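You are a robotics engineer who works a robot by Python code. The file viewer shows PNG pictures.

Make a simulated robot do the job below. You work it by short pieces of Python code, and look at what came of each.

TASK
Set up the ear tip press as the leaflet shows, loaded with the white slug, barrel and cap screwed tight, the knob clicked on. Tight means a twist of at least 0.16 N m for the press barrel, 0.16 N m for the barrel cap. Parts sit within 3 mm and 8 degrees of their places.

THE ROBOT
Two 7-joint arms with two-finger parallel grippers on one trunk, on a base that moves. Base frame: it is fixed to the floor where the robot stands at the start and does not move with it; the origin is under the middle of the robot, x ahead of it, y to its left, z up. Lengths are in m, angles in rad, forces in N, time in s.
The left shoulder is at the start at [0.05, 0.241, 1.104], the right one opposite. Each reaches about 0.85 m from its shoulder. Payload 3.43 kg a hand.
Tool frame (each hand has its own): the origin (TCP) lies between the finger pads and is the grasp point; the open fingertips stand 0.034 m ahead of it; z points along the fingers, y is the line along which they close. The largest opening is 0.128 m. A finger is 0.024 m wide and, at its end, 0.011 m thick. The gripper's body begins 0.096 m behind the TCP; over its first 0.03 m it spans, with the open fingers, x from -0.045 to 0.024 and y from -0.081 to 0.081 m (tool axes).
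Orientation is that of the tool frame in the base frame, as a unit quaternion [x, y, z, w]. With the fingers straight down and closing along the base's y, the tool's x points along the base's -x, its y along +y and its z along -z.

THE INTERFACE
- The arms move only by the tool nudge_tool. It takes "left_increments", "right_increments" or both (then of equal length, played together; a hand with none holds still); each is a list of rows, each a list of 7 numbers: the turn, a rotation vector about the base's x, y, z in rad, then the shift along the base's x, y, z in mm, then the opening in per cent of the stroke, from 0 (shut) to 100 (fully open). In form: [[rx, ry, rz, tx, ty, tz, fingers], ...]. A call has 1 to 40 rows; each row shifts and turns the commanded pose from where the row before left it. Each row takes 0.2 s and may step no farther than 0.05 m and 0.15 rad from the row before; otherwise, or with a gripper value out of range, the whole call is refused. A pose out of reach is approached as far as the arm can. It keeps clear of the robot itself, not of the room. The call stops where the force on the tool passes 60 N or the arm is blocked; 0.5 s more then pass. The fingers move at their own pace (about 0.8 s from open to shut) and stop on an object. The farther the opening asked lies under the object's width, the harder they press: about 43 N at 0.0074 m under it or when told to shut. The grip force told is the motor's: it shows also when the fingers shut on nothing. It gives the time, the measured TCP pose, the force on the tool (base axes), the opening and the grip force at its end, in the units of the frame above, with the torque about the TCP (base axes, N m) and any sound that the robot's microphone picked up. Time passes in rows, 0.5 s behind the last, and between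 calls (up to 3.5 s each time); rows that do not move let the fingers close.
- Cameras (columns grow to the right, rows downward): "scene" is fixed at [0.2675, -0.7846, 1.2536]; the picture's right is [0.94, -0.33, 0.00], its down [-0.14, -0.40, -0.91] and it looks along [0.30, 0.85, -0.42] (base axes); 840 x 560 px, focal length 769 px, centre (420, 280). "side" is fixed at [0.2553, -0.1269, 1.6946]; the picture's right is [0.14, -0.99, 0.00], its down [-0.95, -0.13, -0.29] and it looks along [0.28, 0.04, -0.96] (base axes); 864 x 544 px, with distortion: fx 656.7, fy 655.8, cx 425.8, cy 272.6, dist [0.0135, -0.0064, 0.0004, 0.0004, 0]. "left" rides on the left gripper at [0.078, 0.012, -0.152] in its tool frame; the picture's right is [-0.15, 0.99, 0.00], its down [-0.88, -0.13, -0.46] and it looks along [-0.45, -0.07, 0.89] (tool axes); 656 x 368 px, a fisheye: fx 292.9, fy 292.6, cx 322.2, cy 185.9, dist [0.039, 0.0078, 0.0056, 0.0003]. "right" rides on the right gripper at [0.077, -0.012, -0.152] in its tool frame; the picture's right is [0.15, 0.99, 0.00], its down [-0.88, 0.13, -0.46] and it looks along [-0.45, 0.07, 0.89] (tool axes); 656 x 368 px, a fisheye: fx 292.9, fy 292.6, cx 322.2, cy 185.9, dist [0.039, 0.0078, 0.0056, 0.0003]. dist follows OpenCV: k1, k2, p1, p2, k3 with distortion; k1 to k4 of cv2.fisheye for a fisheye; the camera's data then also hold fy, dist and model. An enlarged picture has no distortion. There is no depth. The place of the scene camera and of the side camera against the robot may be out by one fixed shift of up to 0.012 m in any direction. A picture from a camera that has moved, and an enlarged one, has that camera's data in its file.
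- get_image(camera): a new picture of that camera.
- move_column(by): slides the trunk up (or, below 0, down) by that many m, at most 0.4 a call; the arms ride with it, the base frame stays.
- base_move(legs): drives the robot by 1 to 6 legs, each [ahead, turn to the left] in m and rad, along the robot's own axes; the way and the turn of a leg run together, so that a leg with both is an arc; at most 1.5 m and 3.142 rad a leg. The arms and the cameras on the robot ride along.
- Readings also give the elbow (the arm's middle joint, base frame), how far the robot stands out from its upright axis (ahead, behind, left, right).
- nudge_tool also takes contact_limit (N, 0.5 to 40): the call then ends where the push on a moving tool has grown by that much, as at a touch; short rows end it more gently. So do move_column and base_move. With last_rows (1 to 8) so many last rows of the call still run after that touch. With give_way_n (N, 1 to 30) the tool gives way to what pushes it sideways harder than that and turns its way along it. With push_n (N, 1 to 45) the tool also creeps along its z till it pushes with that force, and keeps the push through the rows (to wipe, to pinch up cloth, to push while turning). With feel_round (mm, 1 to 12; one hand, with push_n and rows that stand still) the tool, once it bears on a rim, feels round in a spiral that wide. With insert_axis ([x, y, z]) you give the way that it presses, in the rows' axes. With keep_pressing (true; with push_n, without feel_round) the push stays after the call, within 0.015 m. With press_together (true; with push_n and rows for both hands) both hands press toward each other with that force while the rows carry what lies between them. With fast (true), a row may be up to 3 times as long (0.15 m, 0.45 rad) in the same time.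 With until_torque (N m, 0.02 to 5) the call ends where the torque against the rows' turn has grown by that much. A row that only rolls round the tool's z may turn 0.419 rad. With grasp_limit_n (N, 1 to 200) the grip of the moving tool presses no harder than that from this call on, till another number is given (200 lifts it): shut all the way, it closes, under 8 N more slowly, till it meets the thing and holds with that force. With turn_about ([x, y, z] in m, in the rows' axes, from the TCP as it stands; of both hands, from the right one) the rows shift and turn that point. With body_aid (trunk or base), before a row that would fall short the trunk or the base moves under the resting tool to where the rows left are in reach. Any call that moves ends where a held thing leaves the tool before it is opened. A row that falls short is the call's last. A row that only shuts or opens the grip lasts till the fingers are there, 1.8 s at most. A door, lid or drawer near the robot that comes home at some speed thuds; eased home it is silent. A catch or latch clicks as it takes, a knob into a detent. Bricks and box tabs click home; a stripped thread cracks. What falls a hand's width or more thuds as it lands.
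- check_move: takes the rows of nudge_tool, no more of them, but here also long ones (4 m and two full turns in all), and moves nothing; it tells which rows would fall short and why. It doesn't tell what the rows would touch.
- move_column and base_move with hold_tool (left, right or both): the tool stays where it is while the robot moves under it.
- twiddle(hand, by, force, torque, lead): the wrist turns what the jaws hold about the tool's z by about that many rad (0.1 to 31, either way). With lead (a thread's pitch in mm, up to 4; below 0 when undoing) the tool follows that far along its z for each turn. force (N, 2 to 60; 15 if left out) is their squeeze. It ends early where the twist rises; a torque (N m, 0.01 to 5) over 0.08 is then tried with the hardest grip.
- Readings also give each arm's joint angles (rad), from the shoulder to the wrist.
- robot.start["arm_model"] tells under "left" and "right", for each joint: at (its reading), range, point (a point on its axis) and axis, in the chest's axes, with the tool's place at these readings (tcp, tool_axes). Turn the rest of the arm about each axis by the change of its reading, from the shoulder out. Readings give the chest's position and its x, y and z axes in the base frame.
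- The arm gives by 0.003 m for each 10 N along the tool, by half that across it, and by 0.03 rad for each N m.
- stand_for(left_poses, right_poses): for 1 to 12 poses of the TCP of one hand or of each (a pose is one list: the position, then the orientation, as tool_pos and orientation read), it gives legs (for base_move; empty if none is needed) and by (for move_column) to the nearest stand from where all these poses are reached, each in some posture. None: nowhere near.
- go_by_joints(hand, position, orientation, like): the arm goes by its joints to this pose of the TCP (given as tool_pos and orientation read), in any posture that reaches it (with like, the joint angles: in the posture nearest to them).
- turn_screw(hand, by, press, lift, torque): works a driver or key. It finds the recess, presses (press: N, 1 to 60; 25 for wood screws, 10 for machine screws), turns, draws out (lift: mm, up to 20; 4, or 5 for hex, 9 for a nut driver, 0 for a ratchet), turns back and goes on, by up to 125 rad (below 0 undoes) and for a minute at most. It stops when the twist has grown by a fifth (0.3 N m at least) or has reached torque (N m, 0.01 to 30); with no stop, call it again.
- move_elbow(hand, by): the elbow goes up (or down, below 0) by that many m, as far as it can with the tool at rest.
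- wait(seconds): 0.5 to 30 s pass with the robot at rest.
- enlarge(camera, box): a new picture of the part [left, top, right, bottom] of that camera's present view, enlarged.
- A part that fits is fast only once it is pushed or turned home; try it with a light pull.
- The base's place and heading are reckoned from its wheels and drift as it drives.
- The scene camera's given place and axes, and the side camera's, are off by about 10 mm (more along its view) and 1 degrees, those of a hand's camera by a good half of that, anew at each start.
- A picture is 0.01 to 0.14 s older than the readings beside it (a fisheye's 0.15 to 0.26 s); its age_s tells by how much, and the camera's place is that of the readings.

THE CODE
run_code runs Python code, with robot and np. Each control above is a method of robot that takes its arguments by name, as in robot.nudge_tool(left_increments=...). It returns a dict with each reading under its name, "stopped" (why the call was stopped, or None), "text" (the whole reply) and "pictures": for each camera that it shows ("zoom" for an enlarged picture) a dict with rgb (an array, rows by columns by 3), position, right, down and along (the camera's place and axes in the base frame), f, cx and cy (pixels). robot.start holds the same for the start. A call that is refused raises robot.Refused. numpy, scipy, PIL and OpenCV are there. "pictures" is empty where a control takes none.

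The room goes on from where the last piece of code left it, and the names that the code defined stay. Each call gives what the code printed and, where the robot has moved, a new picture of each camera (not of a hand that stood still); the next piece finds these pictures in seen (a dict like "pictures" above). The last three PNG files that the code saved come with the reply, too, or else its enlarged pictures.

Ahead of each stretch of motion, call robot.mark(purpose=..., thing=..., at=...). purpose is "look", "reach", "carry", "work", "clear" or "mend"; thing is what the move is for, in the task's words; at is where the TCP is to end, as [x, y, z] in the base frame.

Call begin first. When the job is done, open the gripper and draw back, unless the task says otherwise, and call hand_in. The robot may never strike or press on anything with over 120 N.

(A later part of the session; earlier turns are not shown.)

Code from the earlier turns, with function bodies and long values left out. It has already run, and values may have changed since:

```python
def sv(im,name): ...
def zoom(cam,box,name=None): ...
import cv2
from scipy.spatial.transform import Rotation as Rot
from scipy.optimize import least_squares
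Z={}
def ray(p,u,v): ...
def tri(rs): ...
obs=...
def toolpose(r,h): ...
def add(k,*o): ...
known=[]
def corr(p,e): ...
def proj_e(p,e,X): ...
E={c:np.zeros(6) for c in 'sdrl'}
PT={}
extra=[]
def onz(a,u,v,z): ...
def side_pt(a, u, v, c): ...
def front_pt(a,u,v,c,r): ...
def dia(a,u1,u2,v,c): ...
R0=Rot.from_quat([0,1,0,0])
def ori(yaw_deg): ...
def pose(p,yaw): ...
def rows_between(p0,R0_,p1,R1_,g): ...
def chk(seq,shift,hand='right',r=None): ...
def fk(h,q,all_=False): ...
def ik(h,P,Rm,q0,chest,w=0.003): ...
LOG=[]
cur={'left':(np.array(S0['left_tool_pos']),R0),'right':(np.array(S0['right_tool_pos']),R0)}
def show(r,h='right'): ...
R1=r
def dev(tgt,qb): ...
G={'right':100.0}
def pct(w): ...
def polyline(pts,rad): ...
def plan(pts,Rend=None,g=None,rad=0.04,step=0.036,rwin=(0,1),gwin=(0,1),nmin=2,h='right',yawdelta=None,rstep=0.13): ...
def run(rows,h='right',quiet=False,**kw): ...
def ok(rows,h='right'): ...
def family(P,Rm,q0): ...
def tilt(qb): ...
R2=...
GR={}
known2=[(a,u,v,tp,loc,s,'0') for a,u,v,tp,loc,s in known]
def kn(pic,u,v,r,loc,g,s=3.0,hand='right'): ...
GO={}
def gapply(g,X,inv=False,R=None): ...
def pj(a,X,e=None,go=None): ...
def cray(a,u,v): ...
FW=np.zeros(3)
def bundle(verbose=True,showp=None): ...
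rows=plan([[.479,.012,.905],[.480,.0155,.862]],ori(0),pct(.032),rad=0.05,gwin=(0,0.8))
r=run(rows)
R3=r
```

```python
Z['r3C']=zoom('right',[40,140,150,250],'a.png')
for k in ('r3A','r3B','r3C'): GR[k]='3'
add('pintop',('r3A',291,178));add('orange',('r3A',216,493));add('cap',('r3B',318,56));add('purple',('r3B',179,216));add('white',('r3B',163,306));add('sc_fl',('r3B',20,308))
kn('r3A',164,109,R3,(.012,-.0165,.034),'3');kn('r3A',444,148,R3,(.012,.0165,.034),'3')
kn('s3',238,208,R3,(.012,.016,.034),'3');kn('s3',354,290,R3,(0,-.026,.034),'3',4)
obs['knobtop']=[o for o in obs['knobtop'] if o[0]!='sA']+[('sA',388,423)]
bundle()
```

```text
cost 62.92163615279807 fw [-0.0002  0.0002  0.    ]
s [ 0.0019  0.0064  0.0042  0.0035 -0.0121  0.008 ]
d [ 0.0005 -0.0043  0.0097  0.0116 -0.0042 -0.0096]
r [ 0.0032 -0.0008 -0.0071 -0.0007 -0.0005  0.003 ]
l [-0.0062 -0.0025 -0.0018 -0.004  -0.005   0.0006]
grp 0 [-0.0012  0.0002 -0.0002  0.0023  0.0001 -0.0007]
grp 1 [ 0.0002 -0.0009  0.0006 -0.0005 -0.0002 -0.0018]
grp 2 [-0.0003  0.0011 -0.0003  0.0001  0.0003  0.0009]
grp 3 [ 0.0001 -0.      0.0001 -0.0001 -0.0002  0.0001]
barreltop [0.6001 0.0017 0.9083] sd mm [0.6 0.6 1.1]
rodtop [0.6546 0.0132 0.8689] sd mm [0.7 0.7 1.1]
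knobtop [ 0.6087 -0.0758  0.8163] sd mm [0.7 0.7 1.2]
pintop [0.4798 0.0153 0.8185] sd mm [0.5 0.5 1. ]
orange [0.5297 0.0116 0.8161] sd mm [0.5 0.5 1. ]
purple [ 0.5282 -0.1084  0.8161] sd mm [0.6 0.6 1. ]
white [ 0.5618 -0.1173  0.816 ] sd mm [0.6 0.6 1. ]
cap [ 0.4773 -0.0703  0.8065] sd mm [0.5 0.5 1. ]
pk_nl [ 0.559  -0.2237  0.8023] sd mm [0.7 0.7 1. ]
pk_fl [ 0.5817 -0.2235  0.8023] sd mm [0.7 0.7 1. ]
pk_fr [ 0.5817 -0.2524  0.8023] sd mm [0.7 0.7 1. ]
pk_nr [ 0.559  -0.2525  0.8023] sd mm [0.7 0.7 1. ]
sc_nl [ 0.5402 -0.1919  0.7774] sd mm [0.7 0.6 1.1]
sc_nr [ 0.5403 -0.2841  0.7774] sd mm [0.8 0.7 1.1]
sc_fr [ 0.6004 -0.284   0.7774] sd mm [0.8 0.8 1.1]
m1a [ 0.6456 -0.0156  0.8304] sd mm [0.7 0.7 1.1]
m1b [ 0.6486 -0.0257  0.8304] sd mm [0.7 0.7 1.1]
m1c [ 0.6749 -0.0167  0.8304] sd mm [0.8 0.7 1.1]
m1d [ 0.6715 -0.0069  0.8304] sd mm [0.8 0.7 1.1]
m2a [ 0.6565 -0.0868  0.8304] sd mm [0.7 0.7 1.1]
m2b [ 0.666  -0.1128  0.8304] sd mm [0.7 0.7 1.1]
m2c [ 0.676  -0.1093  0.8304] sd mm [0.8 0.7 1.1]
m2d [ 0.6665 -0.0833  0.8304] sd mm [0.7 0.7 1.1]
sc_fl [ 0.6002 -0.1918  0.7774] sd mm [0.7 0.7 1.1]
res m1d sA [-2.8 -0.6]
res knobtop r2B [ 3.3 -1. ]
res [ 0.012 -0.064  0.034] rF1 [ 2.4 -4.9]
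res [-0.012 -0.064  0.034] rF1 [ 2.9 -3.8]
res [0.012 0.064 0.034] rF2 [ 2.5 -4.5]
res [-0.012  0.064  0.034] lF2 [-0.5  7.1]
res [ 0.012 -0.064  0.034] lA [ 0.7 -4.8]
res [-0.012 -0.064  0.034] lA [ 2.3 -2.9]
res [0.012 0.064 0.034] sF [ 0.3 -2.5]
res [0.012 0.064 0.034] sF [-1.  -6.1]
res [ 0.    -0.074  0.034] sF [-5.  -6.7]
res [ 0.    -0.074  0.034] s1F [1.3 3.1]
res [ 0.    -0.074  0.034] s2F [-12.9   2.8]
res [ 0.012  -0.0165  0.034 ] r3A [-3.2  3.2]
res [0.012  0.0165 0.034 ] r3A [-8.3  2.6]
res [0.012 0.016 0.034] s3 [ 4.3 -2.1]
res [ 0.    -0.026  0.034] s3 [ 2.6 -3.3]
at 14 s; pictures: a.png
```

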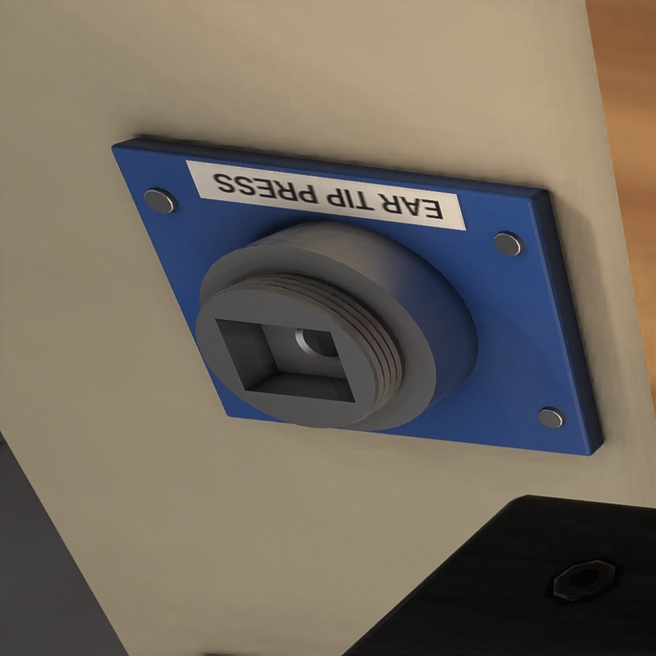

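```python
add('sc_nl',('r3C',507,244));add('sc_nr',('r3C',158,201));add('sc_fl',('r3C',550,418))
add('pk_nl',('r3C',331,332));add('pk_fl',('r3C',356,403));add('pk_fr',('r3C',245,391));add('pk_nr',('r3C',215,319))
bundle(verbose=False)
PC=(PT['pk_nl']+PT['pk_fl']+PT['pk_fr']+PT['pk_nr'])/4;print(PC,PT['pintop'])
def meas(r=None):
    r=r or LOG[-1];return np.array(r['right_tool_pos'])
def off(): return cur['right'][0]-meas()
def hold(n,g): return [[0,0,0,0,0,0,float(g)]]*n
tg=np.array([PT['pintop'][0],PT['pintop'][1],0.8355])
robot.mark(purpose='reach',thing='core pin',at=tg.tolist())
rows=plan([tg+off()*0.7],None,pct(.024),step=0.012,nmin=3)
r=run(rows+hold(1,0),grasp_limit_n=20);R4=r
Z['r4A']=zoom('right',[270,130,380,240],'a.png');Z['s4']=zoom('scene',[320,270,460,363],'b.png')
```

```text
[ 0.5705 -0.2379  0.8023] [0.4797 0.0153 0.8185]
t 16.0 stop: None | pos [0.4781 0.015  0.835 ] rot deg [0.   0.23 0.  ] F [-0.9, -1.2, -1.1] M [0.02, 0.02, -0.02] w 0.0129 g 17.7 q7 -1.646
   > right joints allow a turn about the tool's z of: [4.712, -1.222]
   > stops so far: 1
   cmd [0.4788 0.0157 0.8348] err mm [-0.7 -0.7  0.2]
at 16 s; pictures: scene, right, side, a.png, b.png
```

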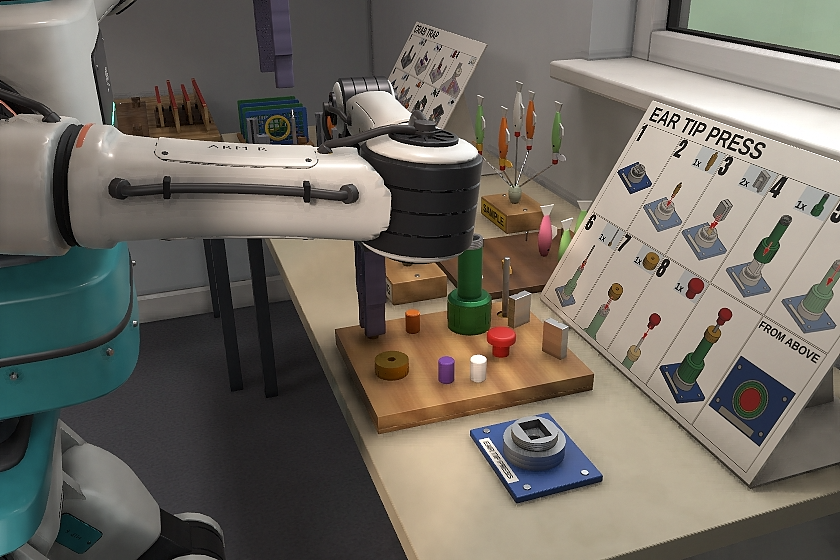

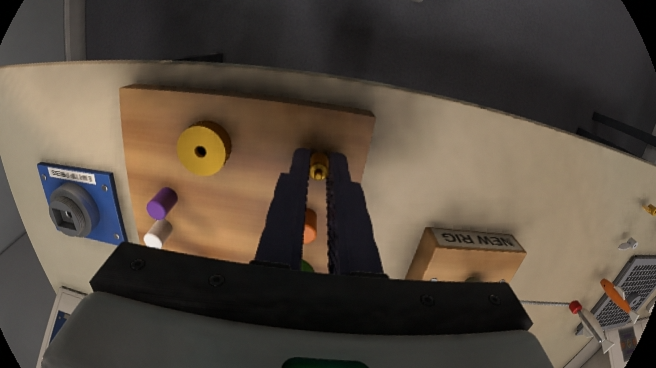

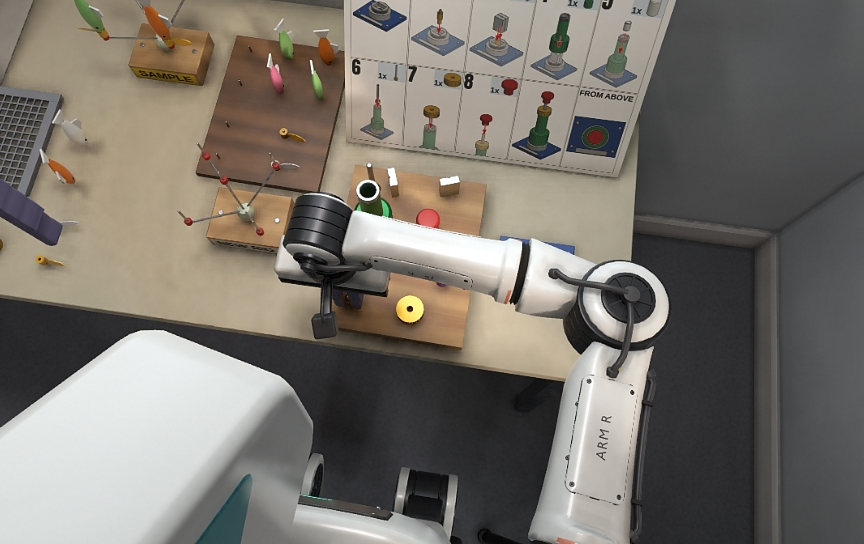

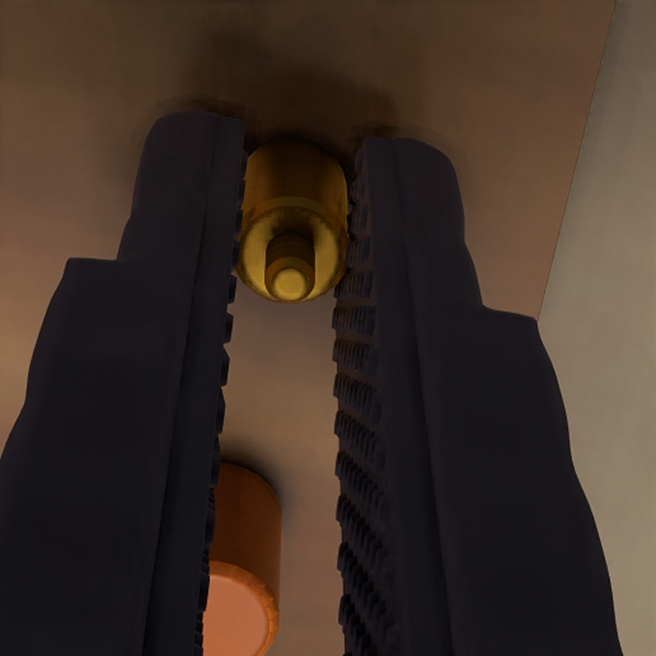

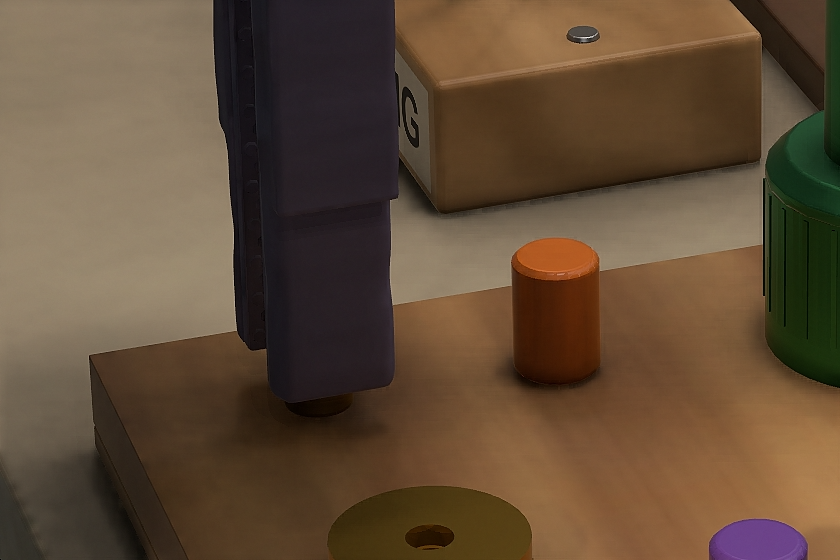

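```python
p=cur['right'][0]
tg=np.array([PC[0]-0.0012,PC[1],0.864])
robot.mark(purpose='carry',thing='core pin',at=[tg[0],tg[1],0.837])
rows=plan([p+[0,0,0.024]],None,0,step=0.012,nmin=3)
sv_=cur['right'];cur['right']=(p+[0,0,0.024],sv_[1])
rows+=plan([p+[0,0,0.07],[tg[0],tg[1],0.90],tg],None,0,rad=0.035)
cur['right']=sv_
print(len(rows),ok(rows))
r=run(rows);R5=r
Z['r5A']=zoom('right',[270,110,380,220],'a.png');Z['s5']=zoom('scene',[465,375,605,468],'b.png');Z['d5']=zoom('side',[465,225,609,316],'c.png')
```

```text
16 every row is in reach
t 19.6 stop: None | pos [ 0.5694 -0.2377  0.8641] rot deg [0.   0.23 0.  ] F [0.4, 0.2, 0.7] M [-0.01, 0.02, 0.0] w 0.0129 g 18.0 q7 -2.285
   > right joints allow a turn about the tool's z of: [5.236, -0.698]
   > stops so far: 1
   cmd [ 0.5693 -0.2379  0.864 ] err mm [0.1 0.2 0.1]
at 20 s; pictures: scene, right, side, a.png, b.png, c.png
```

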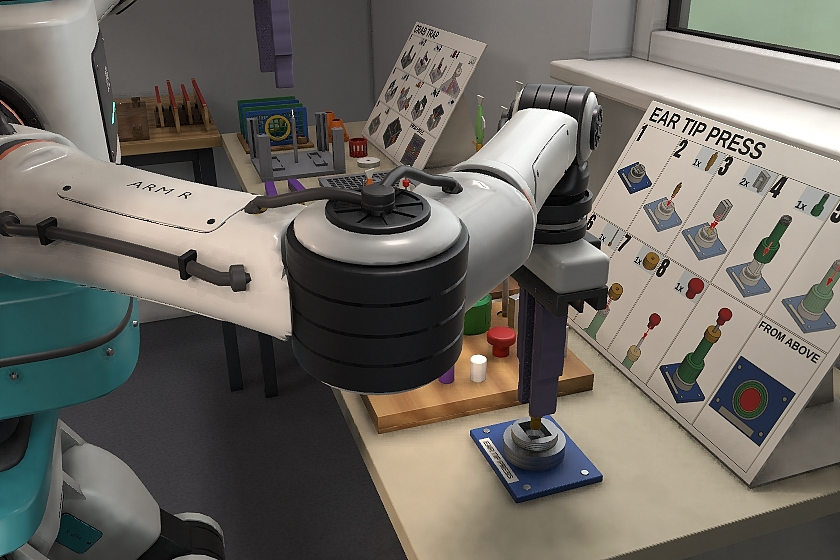

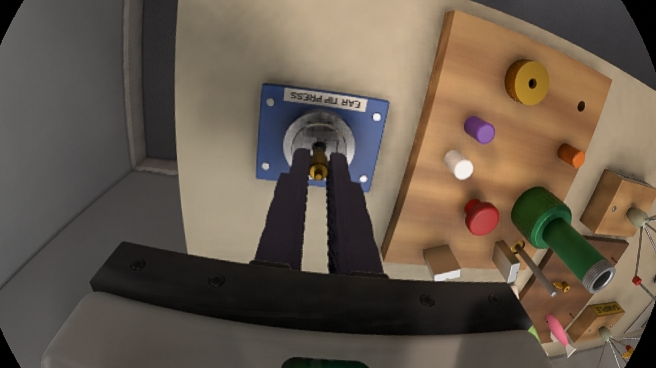

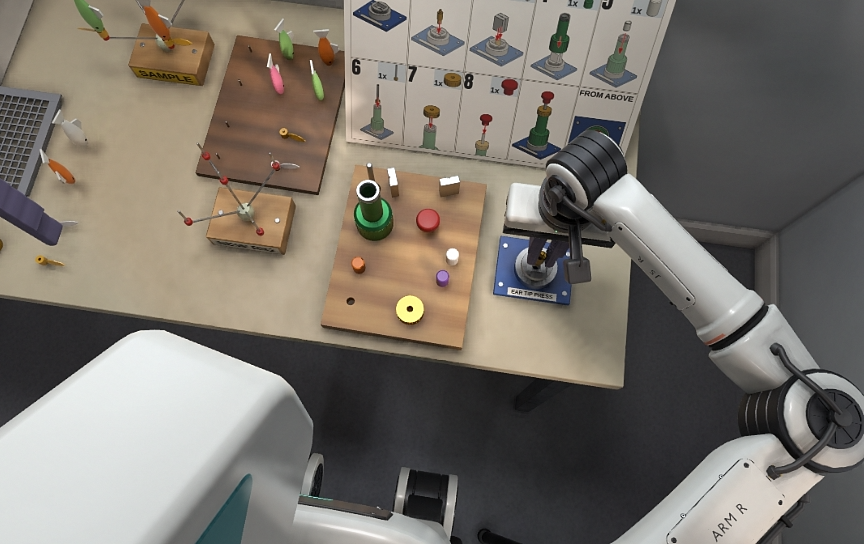

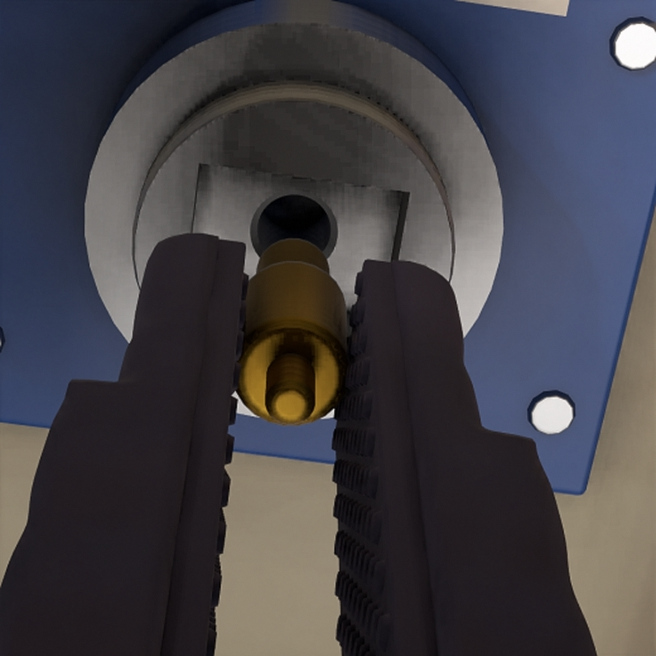

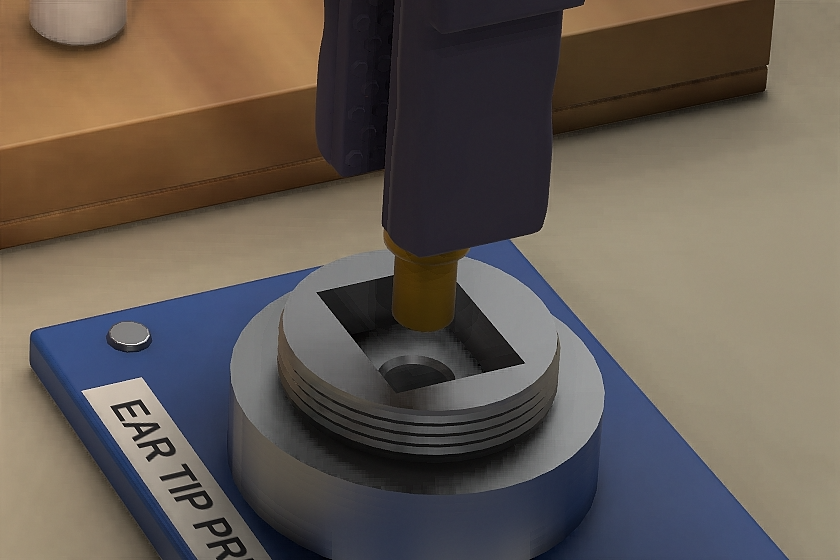

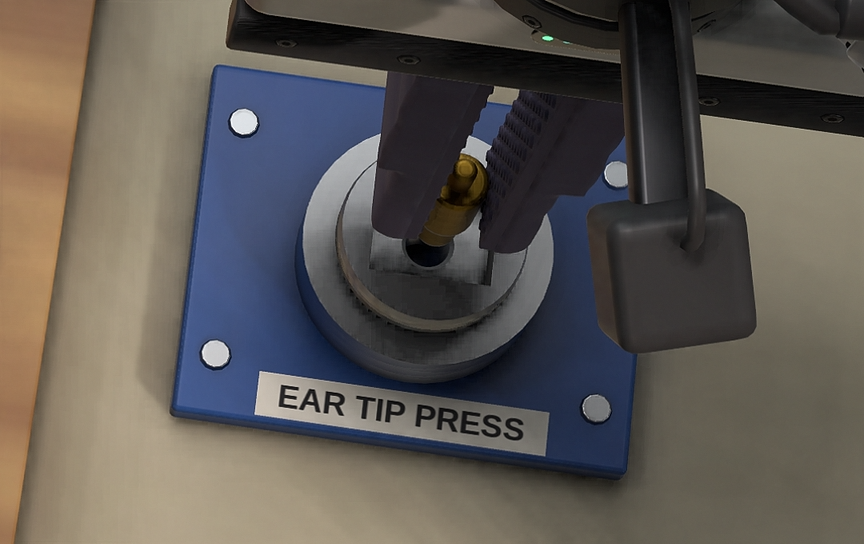

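```python
Z['r5B']=zoom('right',[250,70,400,200],'a.png');Z['r5C']=zoom('right',[415,185,545,300],'b.png')
for k in ('r5A','r5B','r5C'): GR[k]='5'
def circ(c,r,z=None,n=72):
    t=np.linspace(0,2*np.pi,n+1);z=c[2] if z is None else z
    return np.stack([c[0]+r*np.cos(t),c[1]+r*np.sin(t),np.full_like(t,z)],1)
def ov(a,curves,name,crop=None,scale=1,gain=1.0):
    im=np.clip(Z[a]['rgb'].astype(float)*gain,0,255).astype(np.uint8);x0=y0=0
    if crop: x0,y0,x1,y1=crop;im=im[y0:y1,x0:x1]
    im=cv2.resize(im,None,fx=scale,fy=scale,interpolation=cv2.INTER_CUBIC)
    cols=[(255,0,0),(0,255,0),(0,255,255),(255,0,255),(255,255,0)]
    for i,c in enumerate(curves):
        uv=(pj(a,np.array(c))-[x0,y0]+0.5)*scale-0.5
        cv2.polylines(im,[np.round(uv*16).astype(np.int32)],False,cols[i%5],1,cv2.LINE_AA,4)
    if name: sv(im,name)
    return im
X,e=tri([cray('r5A',290,403),cray('d5',465,168)]);print('pin tip',X,e,'PC',PC)
print('shank in scene',dia('s5',393,456,310,PC),front_pt('s5',424,331,PC,.0047))
print('hole r',onz('r5A',293,230,0.7923),'d',onz('dC',428,244,.7923))
```

```text
pin tip [ 0.5729 -0.2383  0.8426] [np.float64(0.00041895728022420123), np.float64(0.0004189572802239763)] PC [ 0.5705 -0.2379  0.8023]
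shank in scene ((np.float64(4.41), np.float64(0.8051)), (np.float64(5.56), np.float64(0.8062))) 0.8049
hole r [ 0.5698 -0.2391  0.7923] d [ 0.5705 -0.2379  0.7923]
at 20 s; pictures: a.png, b.png
```

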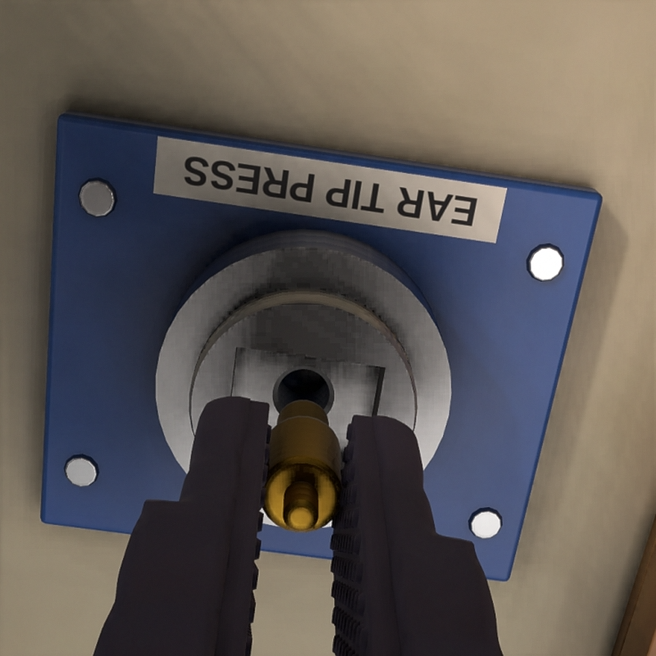

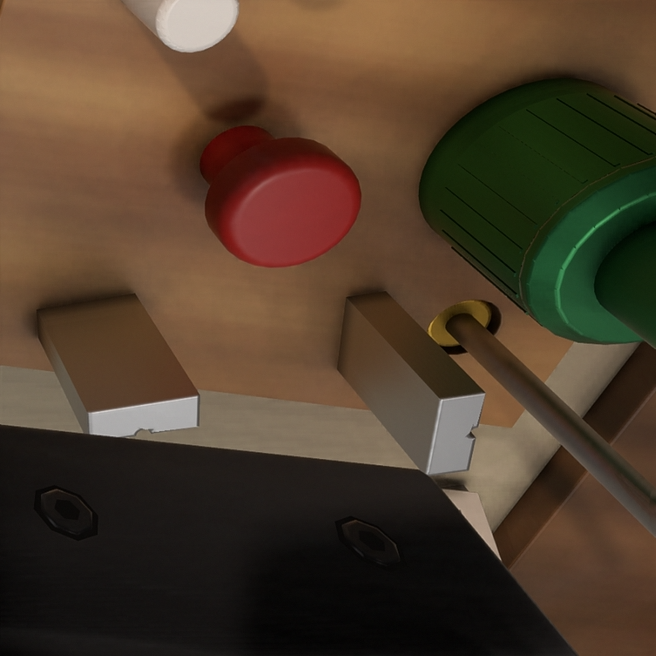

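```python
add('sc_nl',('r5B',545.5,262.5));add('sc_nr',('r5B',97.5,198));add('sc_fr',('r5B',81,470.5));add('sc_fl',('r5B',485.5,523))
add('pk_nl',('r5B',385,367));add('pk_nr',('r5B',235,348))
add('m2a',('r5C',199,396));add('m2b',('r5C',89,412));add('m2d',('r5C',199,427))
add('m1a',('r5C',485,393));add('m1b',('r5C',440,399));add('m1c',('r5C',428,474));add('m1d',('r5C',469,470))
add('knobtop',('r5C',293,213))
bundle(showp=['knobtop','white','cap','barreltop','rodtop'])
PC=(PT['pk_nl']+PT['pk_fl']+PT['pk_fr']+PT['pk_nr'])/4;print(PC)
X,e=tri([cray('r5A',290,403),cray('d5',465,168)]);print('pin tip',X,e,'PC',PC)
zb=0.8049
cs=[circ(PC,.005,zb),circ(PC,.007,zb+.014),circ(PC,.0063,.7923),circ(PC,.007,zb+.034),circ(PC,.0025,zb+.042)]
ov('r5A',cs,'a.png',(190,150,410,450),3,1.5);ov('s5',cs,'b.png',(330,200,530,410),3,1.5);ov('d5',cs,'c.png',(360,120,520,300),4,1.5)
```

```text
cost 71.32747331529521 fw [-0.0001  0.0003  0.    ]
s [ 0.0021  0.0065  0.0031  0.003  -0.0121  0.0096]
d [ 0.001  -0.0051  0.009   0.0105 -0.0043 -0.0088]
r [ 0.0031 -0.0006 -0.0072  0.0006 -0.0003  0.0043]
l [-0.0063 -0.0023 -0.002  -0.0031 -0.0044  0.0014]
grp 0 [-0.0011 -0.0001 -0.0001  0.0014  0.0002 -0.001 ]
grp 1 [ 0.0003 -0.0015  0.0006 -0.0006 -0.0002 -0.0013]
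grp 2 [-0.0004  0.0006 -0.0005  0.      0.0003  0.0013]
grp 3 [ 0.0001 -0.0002 -0.0002  0.     -0.0001 -0.0002]
grp 5 [-0.      0.0003  0.0003  0.     -0.0001  0.0002]
barreltop [0.6004 0.0013 0.9078] sd mm [0.6 0.5 1. ]
rodtop [0.6549 0.0129 0.8683] sd mm [0.6 0.6 1.1]
knobtop [ 0.6086 -0.0762  0.816 ] sd mm [0.5 0.5 1.1]
white [ 0.5618 -0.1178  0.8155] sd mm [0.5 0.5 0.9]
cap [ 0.4772 -0.0706  0.806 ] sd mm [0.4 0.5 0.9]
res m1d sA [-2.9 -0.8]
res knobtop r1B [1.3 2.6]
res knobtop r2B [ 4.  -0.7]
res [ 0.012 -0.064  0.034] rF1 [ 2.8 -3.9]
res [-0.012 -0.064  0.034] rF1 [ 3.5 -2.6]
res [0.012 0.064 0.034] rF2 [ 2.  -5.1]
res [-0.012  0.064  0.034] lF2 [-1.   6.9]
res [ 0.012 -0.064  0.034] lA [ 0.9 -4.5]
res [-0.012 -0.064  0.034] lA [ 2.6 -2.5]
res [0.012 0.064 0.034] sF [-0.8 -5.9]
res [ 0.    -0.074  0.034] sF [-4.7 -7.6]
res [0.012 0.064 0.034] s1F [1.8 2.7]
res [ 0.    -0.074  0.034] s1F [1.9 2.9]
res [ 0.    -0.074  0.034] s2F [-12.1   2.3]
res [ 0.012  -0.0165  0.034 ] r3A [-3.   3.6]
res [0.012  0.0165 0.034 ] r3A [-8.4  2.7]
res [0.012 0.016 0.034] s3 [ 3.9 -2.9]
res [ 0.    -0.026  0.034] s3 [ 2.2 -4.3]
[ 0.5704 -0.2386  0.8017]
pin tip [ 0.5708 -0.2383  0.8476] [np.float64(0.00042930320608344487), np.float64(0.0004293032060834197)] PC [ 0.5704 -0.2386  0.8017]
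at 20 s; pictures: a.png, b.png, c.png
```

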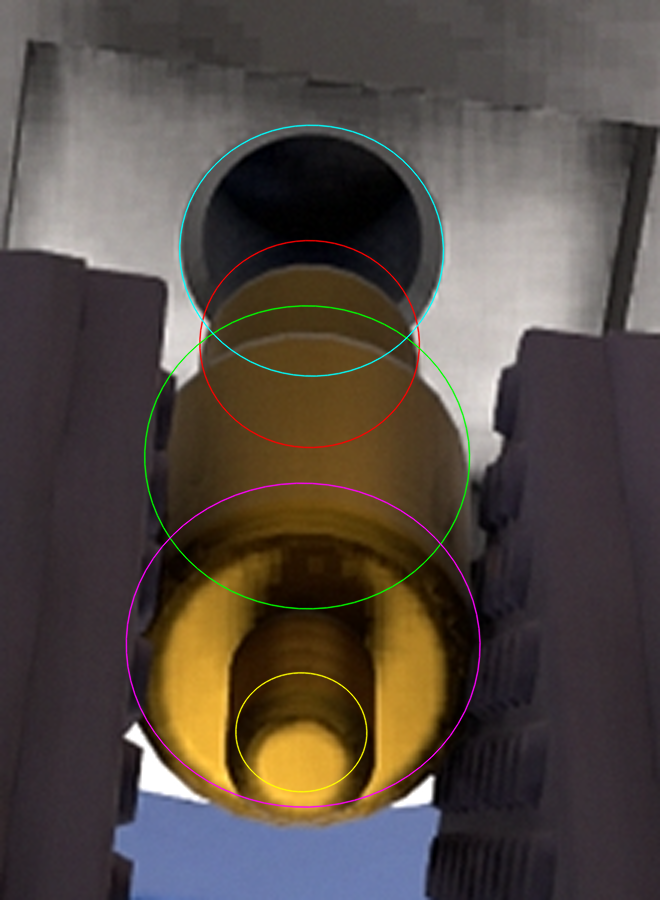

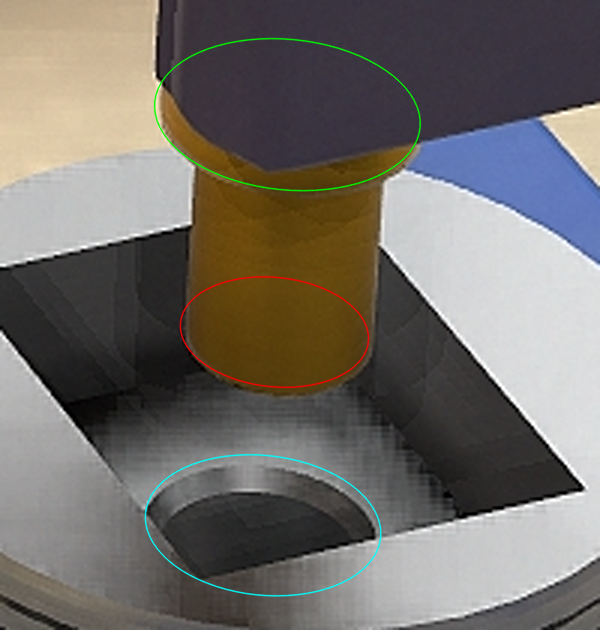

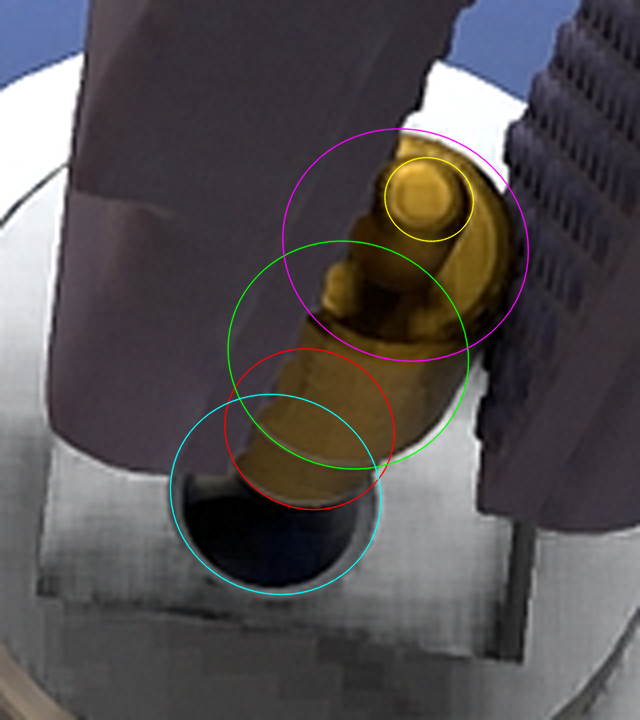

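```python
robot.mark(purpose='carry',thing='core pin',at=[0.5688,-0.2381,0.8365])
rows=[[0,0,0,-0.5,-0.2,-7,0],[0,0,0,0,0,-5,0]]+[[0,0,0,0,0,-3,0]]*4+[[0,0,0,0,0,-1.5,0]]*4
r=run(rows,contact_limit=5);R6=r
Z['r6A']=zoom('right',[270,110,380,220],'a.png');Z['s6']=zoom('scene',[465,375,605,468],'b.png')
```

```text
t 22.3 stop: stopped in row 10 (right hand): the force on the tool changed by as much as was asked; the commanded pose now lies on the row's line, as far along as the tool got | pos [ 0.5702 -0.2387  0.8384] rot deg [-0.11  0.    0.  ] F [0.6, -0.3, 0.5] M [-0.01, -0.03, -0.02] w 0.0129 g 17.7 q7 -2.283
   > right joints allow a turn about the tool's z of: [5.236, -0.698]
   > stops so far: 1
   > stopped in row 10 (right hand): the force on the tool changed by as much as was asked; the commanded pose now lies on the row's line, as far along as the tool got
   cmd [ 0.5702 -0.2387  0.8384] err mm [0. 0. 0.]
at 22 s; pictures: scene, right, side, a.png, b.png
```

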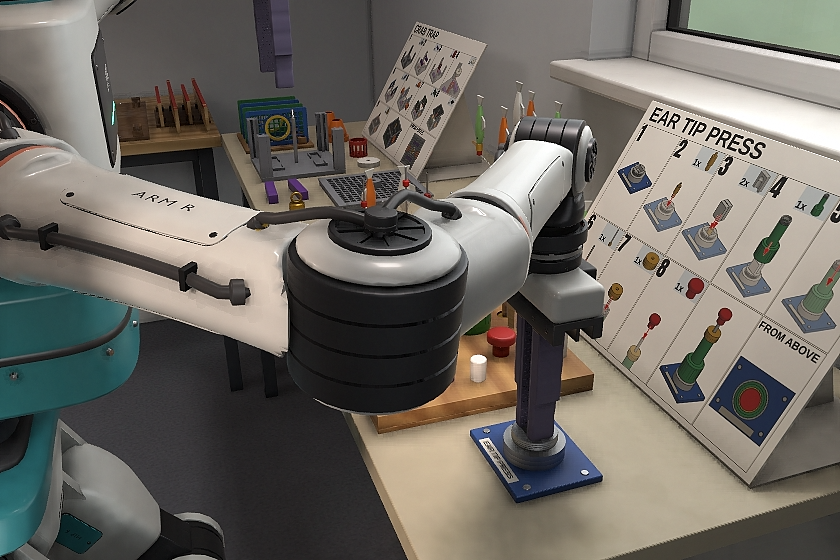

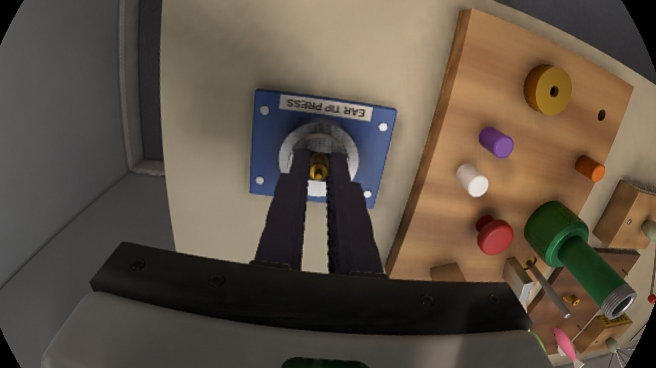

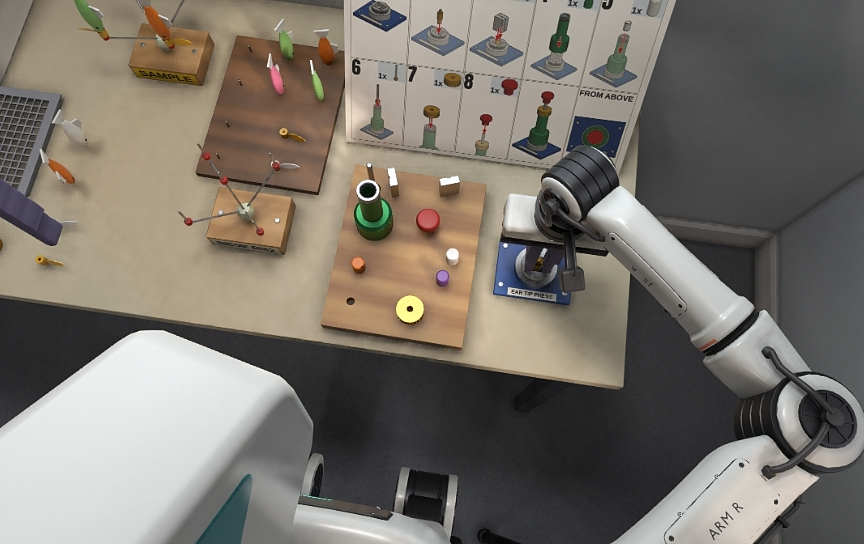

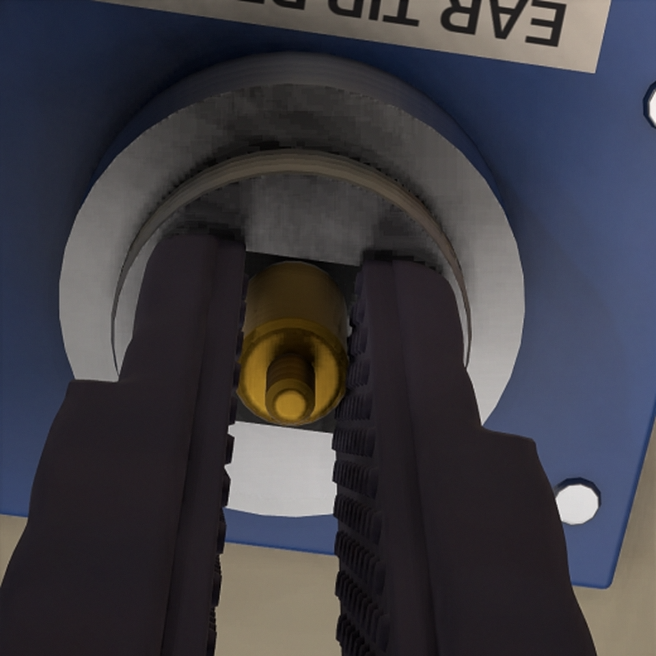

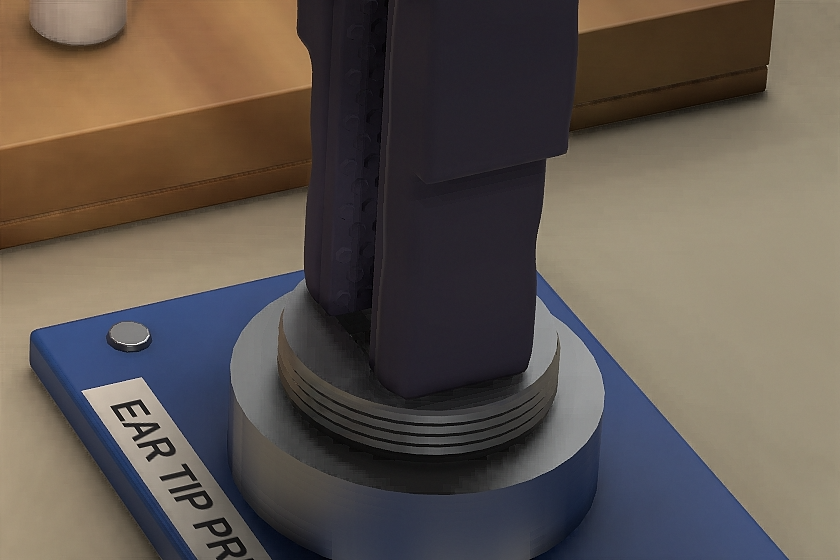

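```python
cur['right']=(np.array([0.5688,-0.2381,0.8378]),R0)
def run(rows,h='right',quiet=False,**kw):
    r=robot.nudge_tool(**{h+'_increments':rows},**kw)
    p,R=cur[h];Ps=[p];Rs=[R]
    for w in rows: p=p+np.array(w[3:6])/1000;R=Rot.from_rotvec(w[:3])*R;Ps.append(p);Rs.append(R)
    pm,Rm=np.array(r[h+'_tool_pos']),Rot.from_quat(r[h+'_orientation'])
    special=any(k in kw for k in('push_n','give_way_n','turn_about'))
    st=r['stopped']
    if st is not None and "row's line" in st and not special:
        best=None
        for i in range(len(rows)):
            d=Ps[i+1]-Ps[i]
            if d@d<1e-12: continue
            t=np.clip((pm-Ps[i])@d/(d@d),0,1);q=Ps[i]+t*d;e=np.linalg.norm(q-pm)
            if best is None or e<best[0]: best=(e,q,Rot.from_rotvec(np.array(rows[i][:3])*t)*Rs[i])
        p,R=(best[1],best[2]) if best else (pm,Rm)
    elif st is not None or special: p,R=pm,Rm
    cur[h]=(p,R);G[h]=rows[-1][6];LOG.append(r)
    if not quiet: show(r,h);print('   cmd',p,'err mm',((pm-p)*1000).round(1))
    return r
def chain(*segs):
    # each seg: dict of plan args, or ready rows
    keep=cur['right'],G['right'];rows=[]
    for s in segs:
        rr=plan(**s) if isinstance(s,dict) else s
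        p,R=cur['right']
        for w in rr: p=p+np.array(w[3:6])/1000;R=Rot.from_rotvec(w[:3])*R
        cur['right']=(p,R);G['right']=rr[-1][6];rows+=rr
    cur['right'],G['right']=keep
    return rows
def rect(n):
    a,b,c,d=[PT[n+k] for k in 'abcd'];C=(a+b+c+d)/4
    if n=='m1': L=((d-a)+(c-b))/2;W=((a-b)+(d-c))/2
    else: L=((a-b)+(d-c))/2;W=((d-a)+(c-b))/2
    nrm=np.array([-L[1],L[0],0]);nrm*=np.sign(nrm@W);nrm/=np.linalg.norm(nrm)
    print(n,C,'len',np.linalg.norm(L),'thick',np.linalg.norm(W),'normal deg',np.degrees(np.arctan2(nrm[1],nrm[0])),np.degrees(np.arctan2(W[1],W[0])))
    return C,nrm
C1,N1=rect('m1');C2,N2=rect('m2')
yaw1=np.degrees(np.arctan2(N1[1],N1[0]))-180
g1=C1-N1*0.003
robot.mark(purpose='clear',thing='core pin',at=[0.5688,-0.2381,0.86])
r=run(hold(1,pct(.026)))
robot.mark(purpose='reach',thing='first mould half',at=[g1[0],g1[1],0.845])
p=cur['right'][0]
rows=plan([[p[0],p[1],0.905],[g1[0]+0.003,g1[1]-0.01,0.91],[g1[0],g1[1],0.876]],ori(yaw1),pct(.037),rad=0.04,rwin=(0.12,0.8),gwin=(0.1,0.6));print(len(rows),ok(rows))
r=run(rows);R7=r
Z['r7A']=zoom('right',[260,90,390,220],'a.png');Z['s7']=zoom('scene',[450,250,590,343],'b.png');Z['s7C']=zoom('scene',[465,395,605,488],'c.png')
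```

```text
m1 [ 0.6605 -0.0167  0.8296] len 0.0274896417362967 thick 0.010533764284134316 normal deg 109.33064657155249 107.79995284203598
m2 [ 0.6666 -0.0986  0.8297] len 0.02764850337703065 thick 0.01062218512530671 normal deg 19.844983187098883 19.560109494001292
t 23.1 stop: None | pos [ 0.5701 -0.2386  0.8384] rot deg [-0.11  0.    0.  ] F [-0.1, -0.1, -0.7] M [0.0, -0.02, 0.02] w 0.0259 g 0.2 q7 -2.283
   > right joints allow a turn about the tool's z of: [5.236, -0.698]
   > stops so far: 1
   cmd [ 0.5688 -0.2381  0.8378] err mm [ 1.3 -0.5  0.6]
17 every row is in reach
t 27.0 stop: None | pos [ 0.6606 -0.0187  0.8747] rot deg [ -0.07   0.09 -70.62] F [-0.5, 0.1, 0.1] M [0.0, -0.04, -0.01] w 0.0366 g 0.0 q7 -1.084
   > right joints allow a turn about the tool's z of: [4.014, -1.92]
   > stops so far: 1
   cmd [ 0.6615 -0.0195  0.876 ] err mm [-0.9  0.8 -1.3]
at 27 s; pictures: scene, right, side, a.png, b.png, c.png
```

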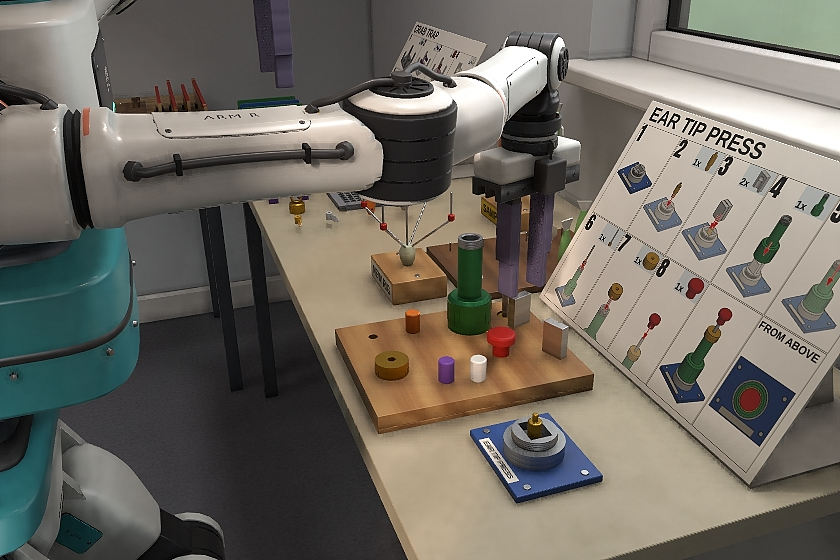

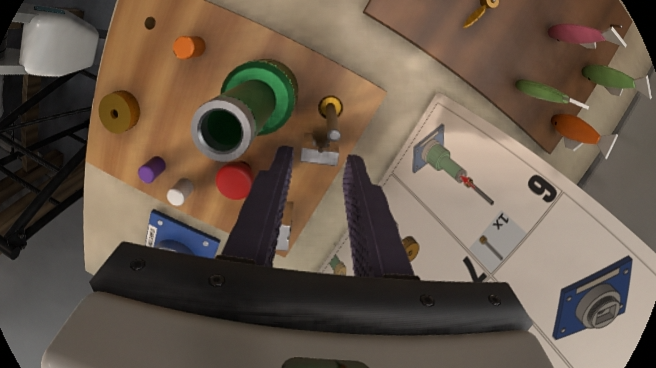

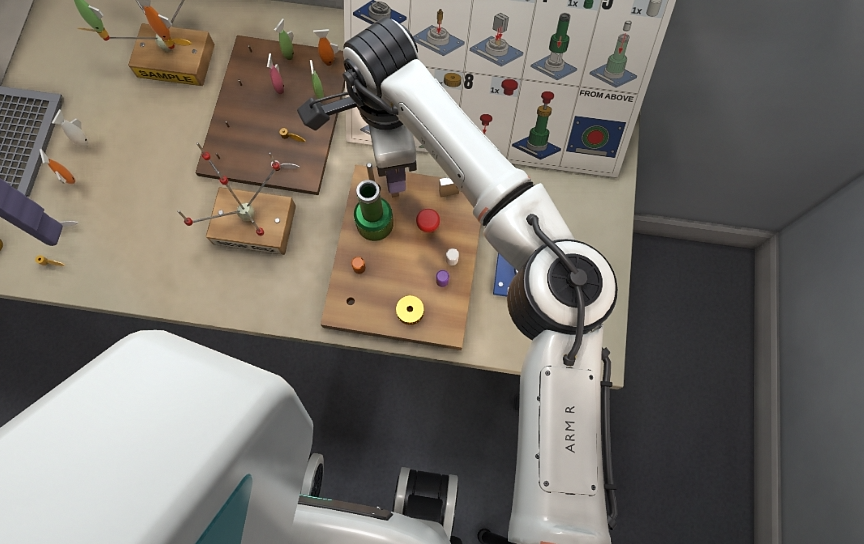

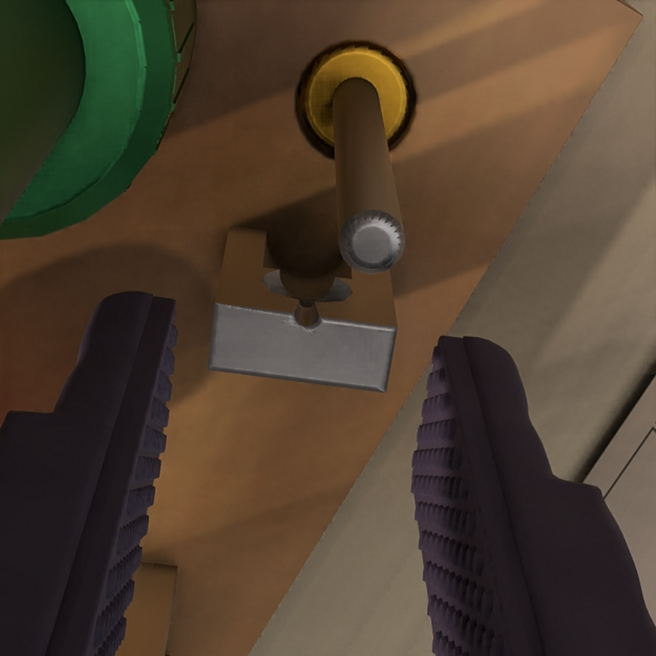

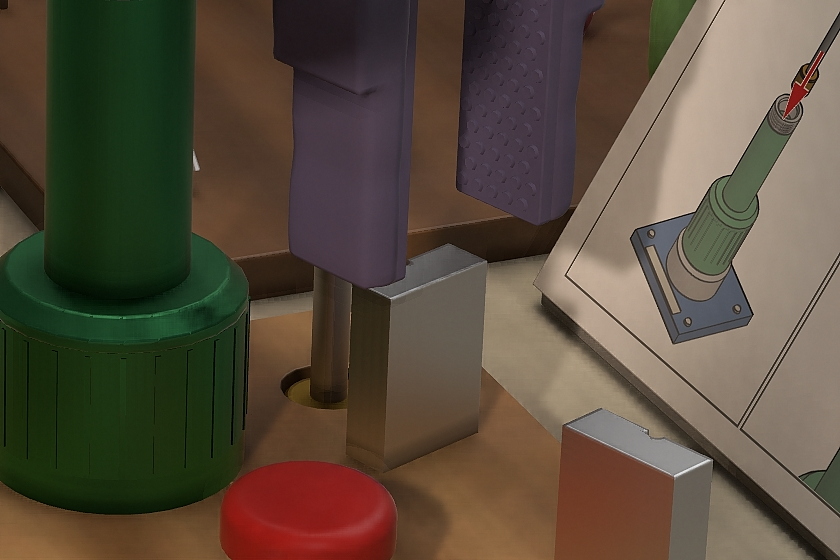

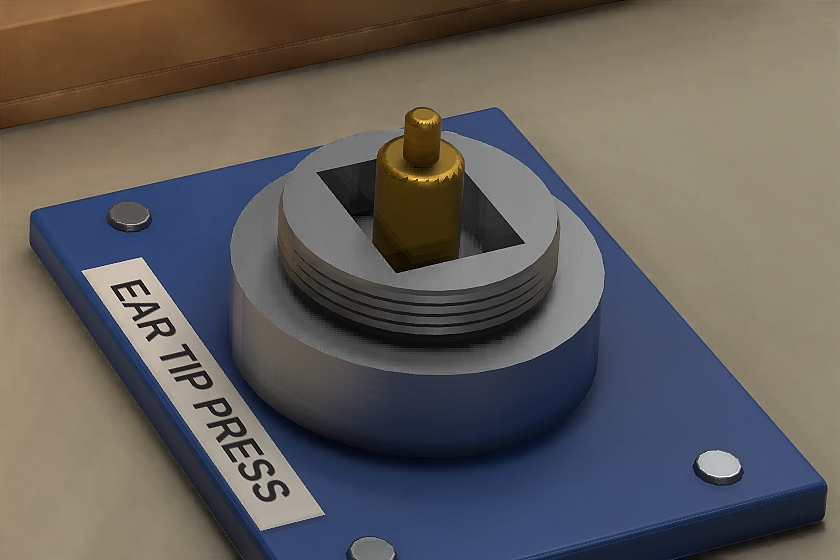

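```python
Z['r7B']=zoom('right',[90,20,290,220],'a.png')
for k in ('r7A','r7B'): GR[k]='7'
print('pin top in press',side_pt('s7C',423,115,PC))
add('m1a',('r7A',215,302));add('m1b',('r7A',208.5,370));add('m1c',('r7A',387,393));add('m1d',('r7A',397,326));add('rodtop',('r7A',373,242))
def intool(a,u,v,r,zt):
    # ray in tool frame (uses the same reading as the picture), cut at tool z
    p=Z[a];o,R=corr(p,E['r']);d=R@np.array([(u-p['cx'])/p['f'],(v-p['cy'])/p['f'],1.])
    t,T=toolpose(r,'right');o=(o-t)@T;d=d@T;return o+d*(zt-o[2])/d[2]
zt=0.8755-0.8298
for u,v in ((215,302),(208.5,370),(387,393),(397,326)): print(intool('r7A',u,v,R7,zt)*1000)
print('tips',intool('r7A',175,299,R7,.034)*1000,intool('r7A',439,336,R7,.034)*1000)
```

```text
pin top in press (np.float64(0.38), np.float64(0.8193))
[  7.265  -13.0579  45.7   ]
[ -3.9322 -12.8163  45.7   ]
[-3.814  15.2628 45.7   ]
[ 7.3877 14.9204 45.7   ]
tips [ 11.1626 -18.5266  34.    ] [10.995 19.814 34.   ]
at 27 s; pictures: a.png
```

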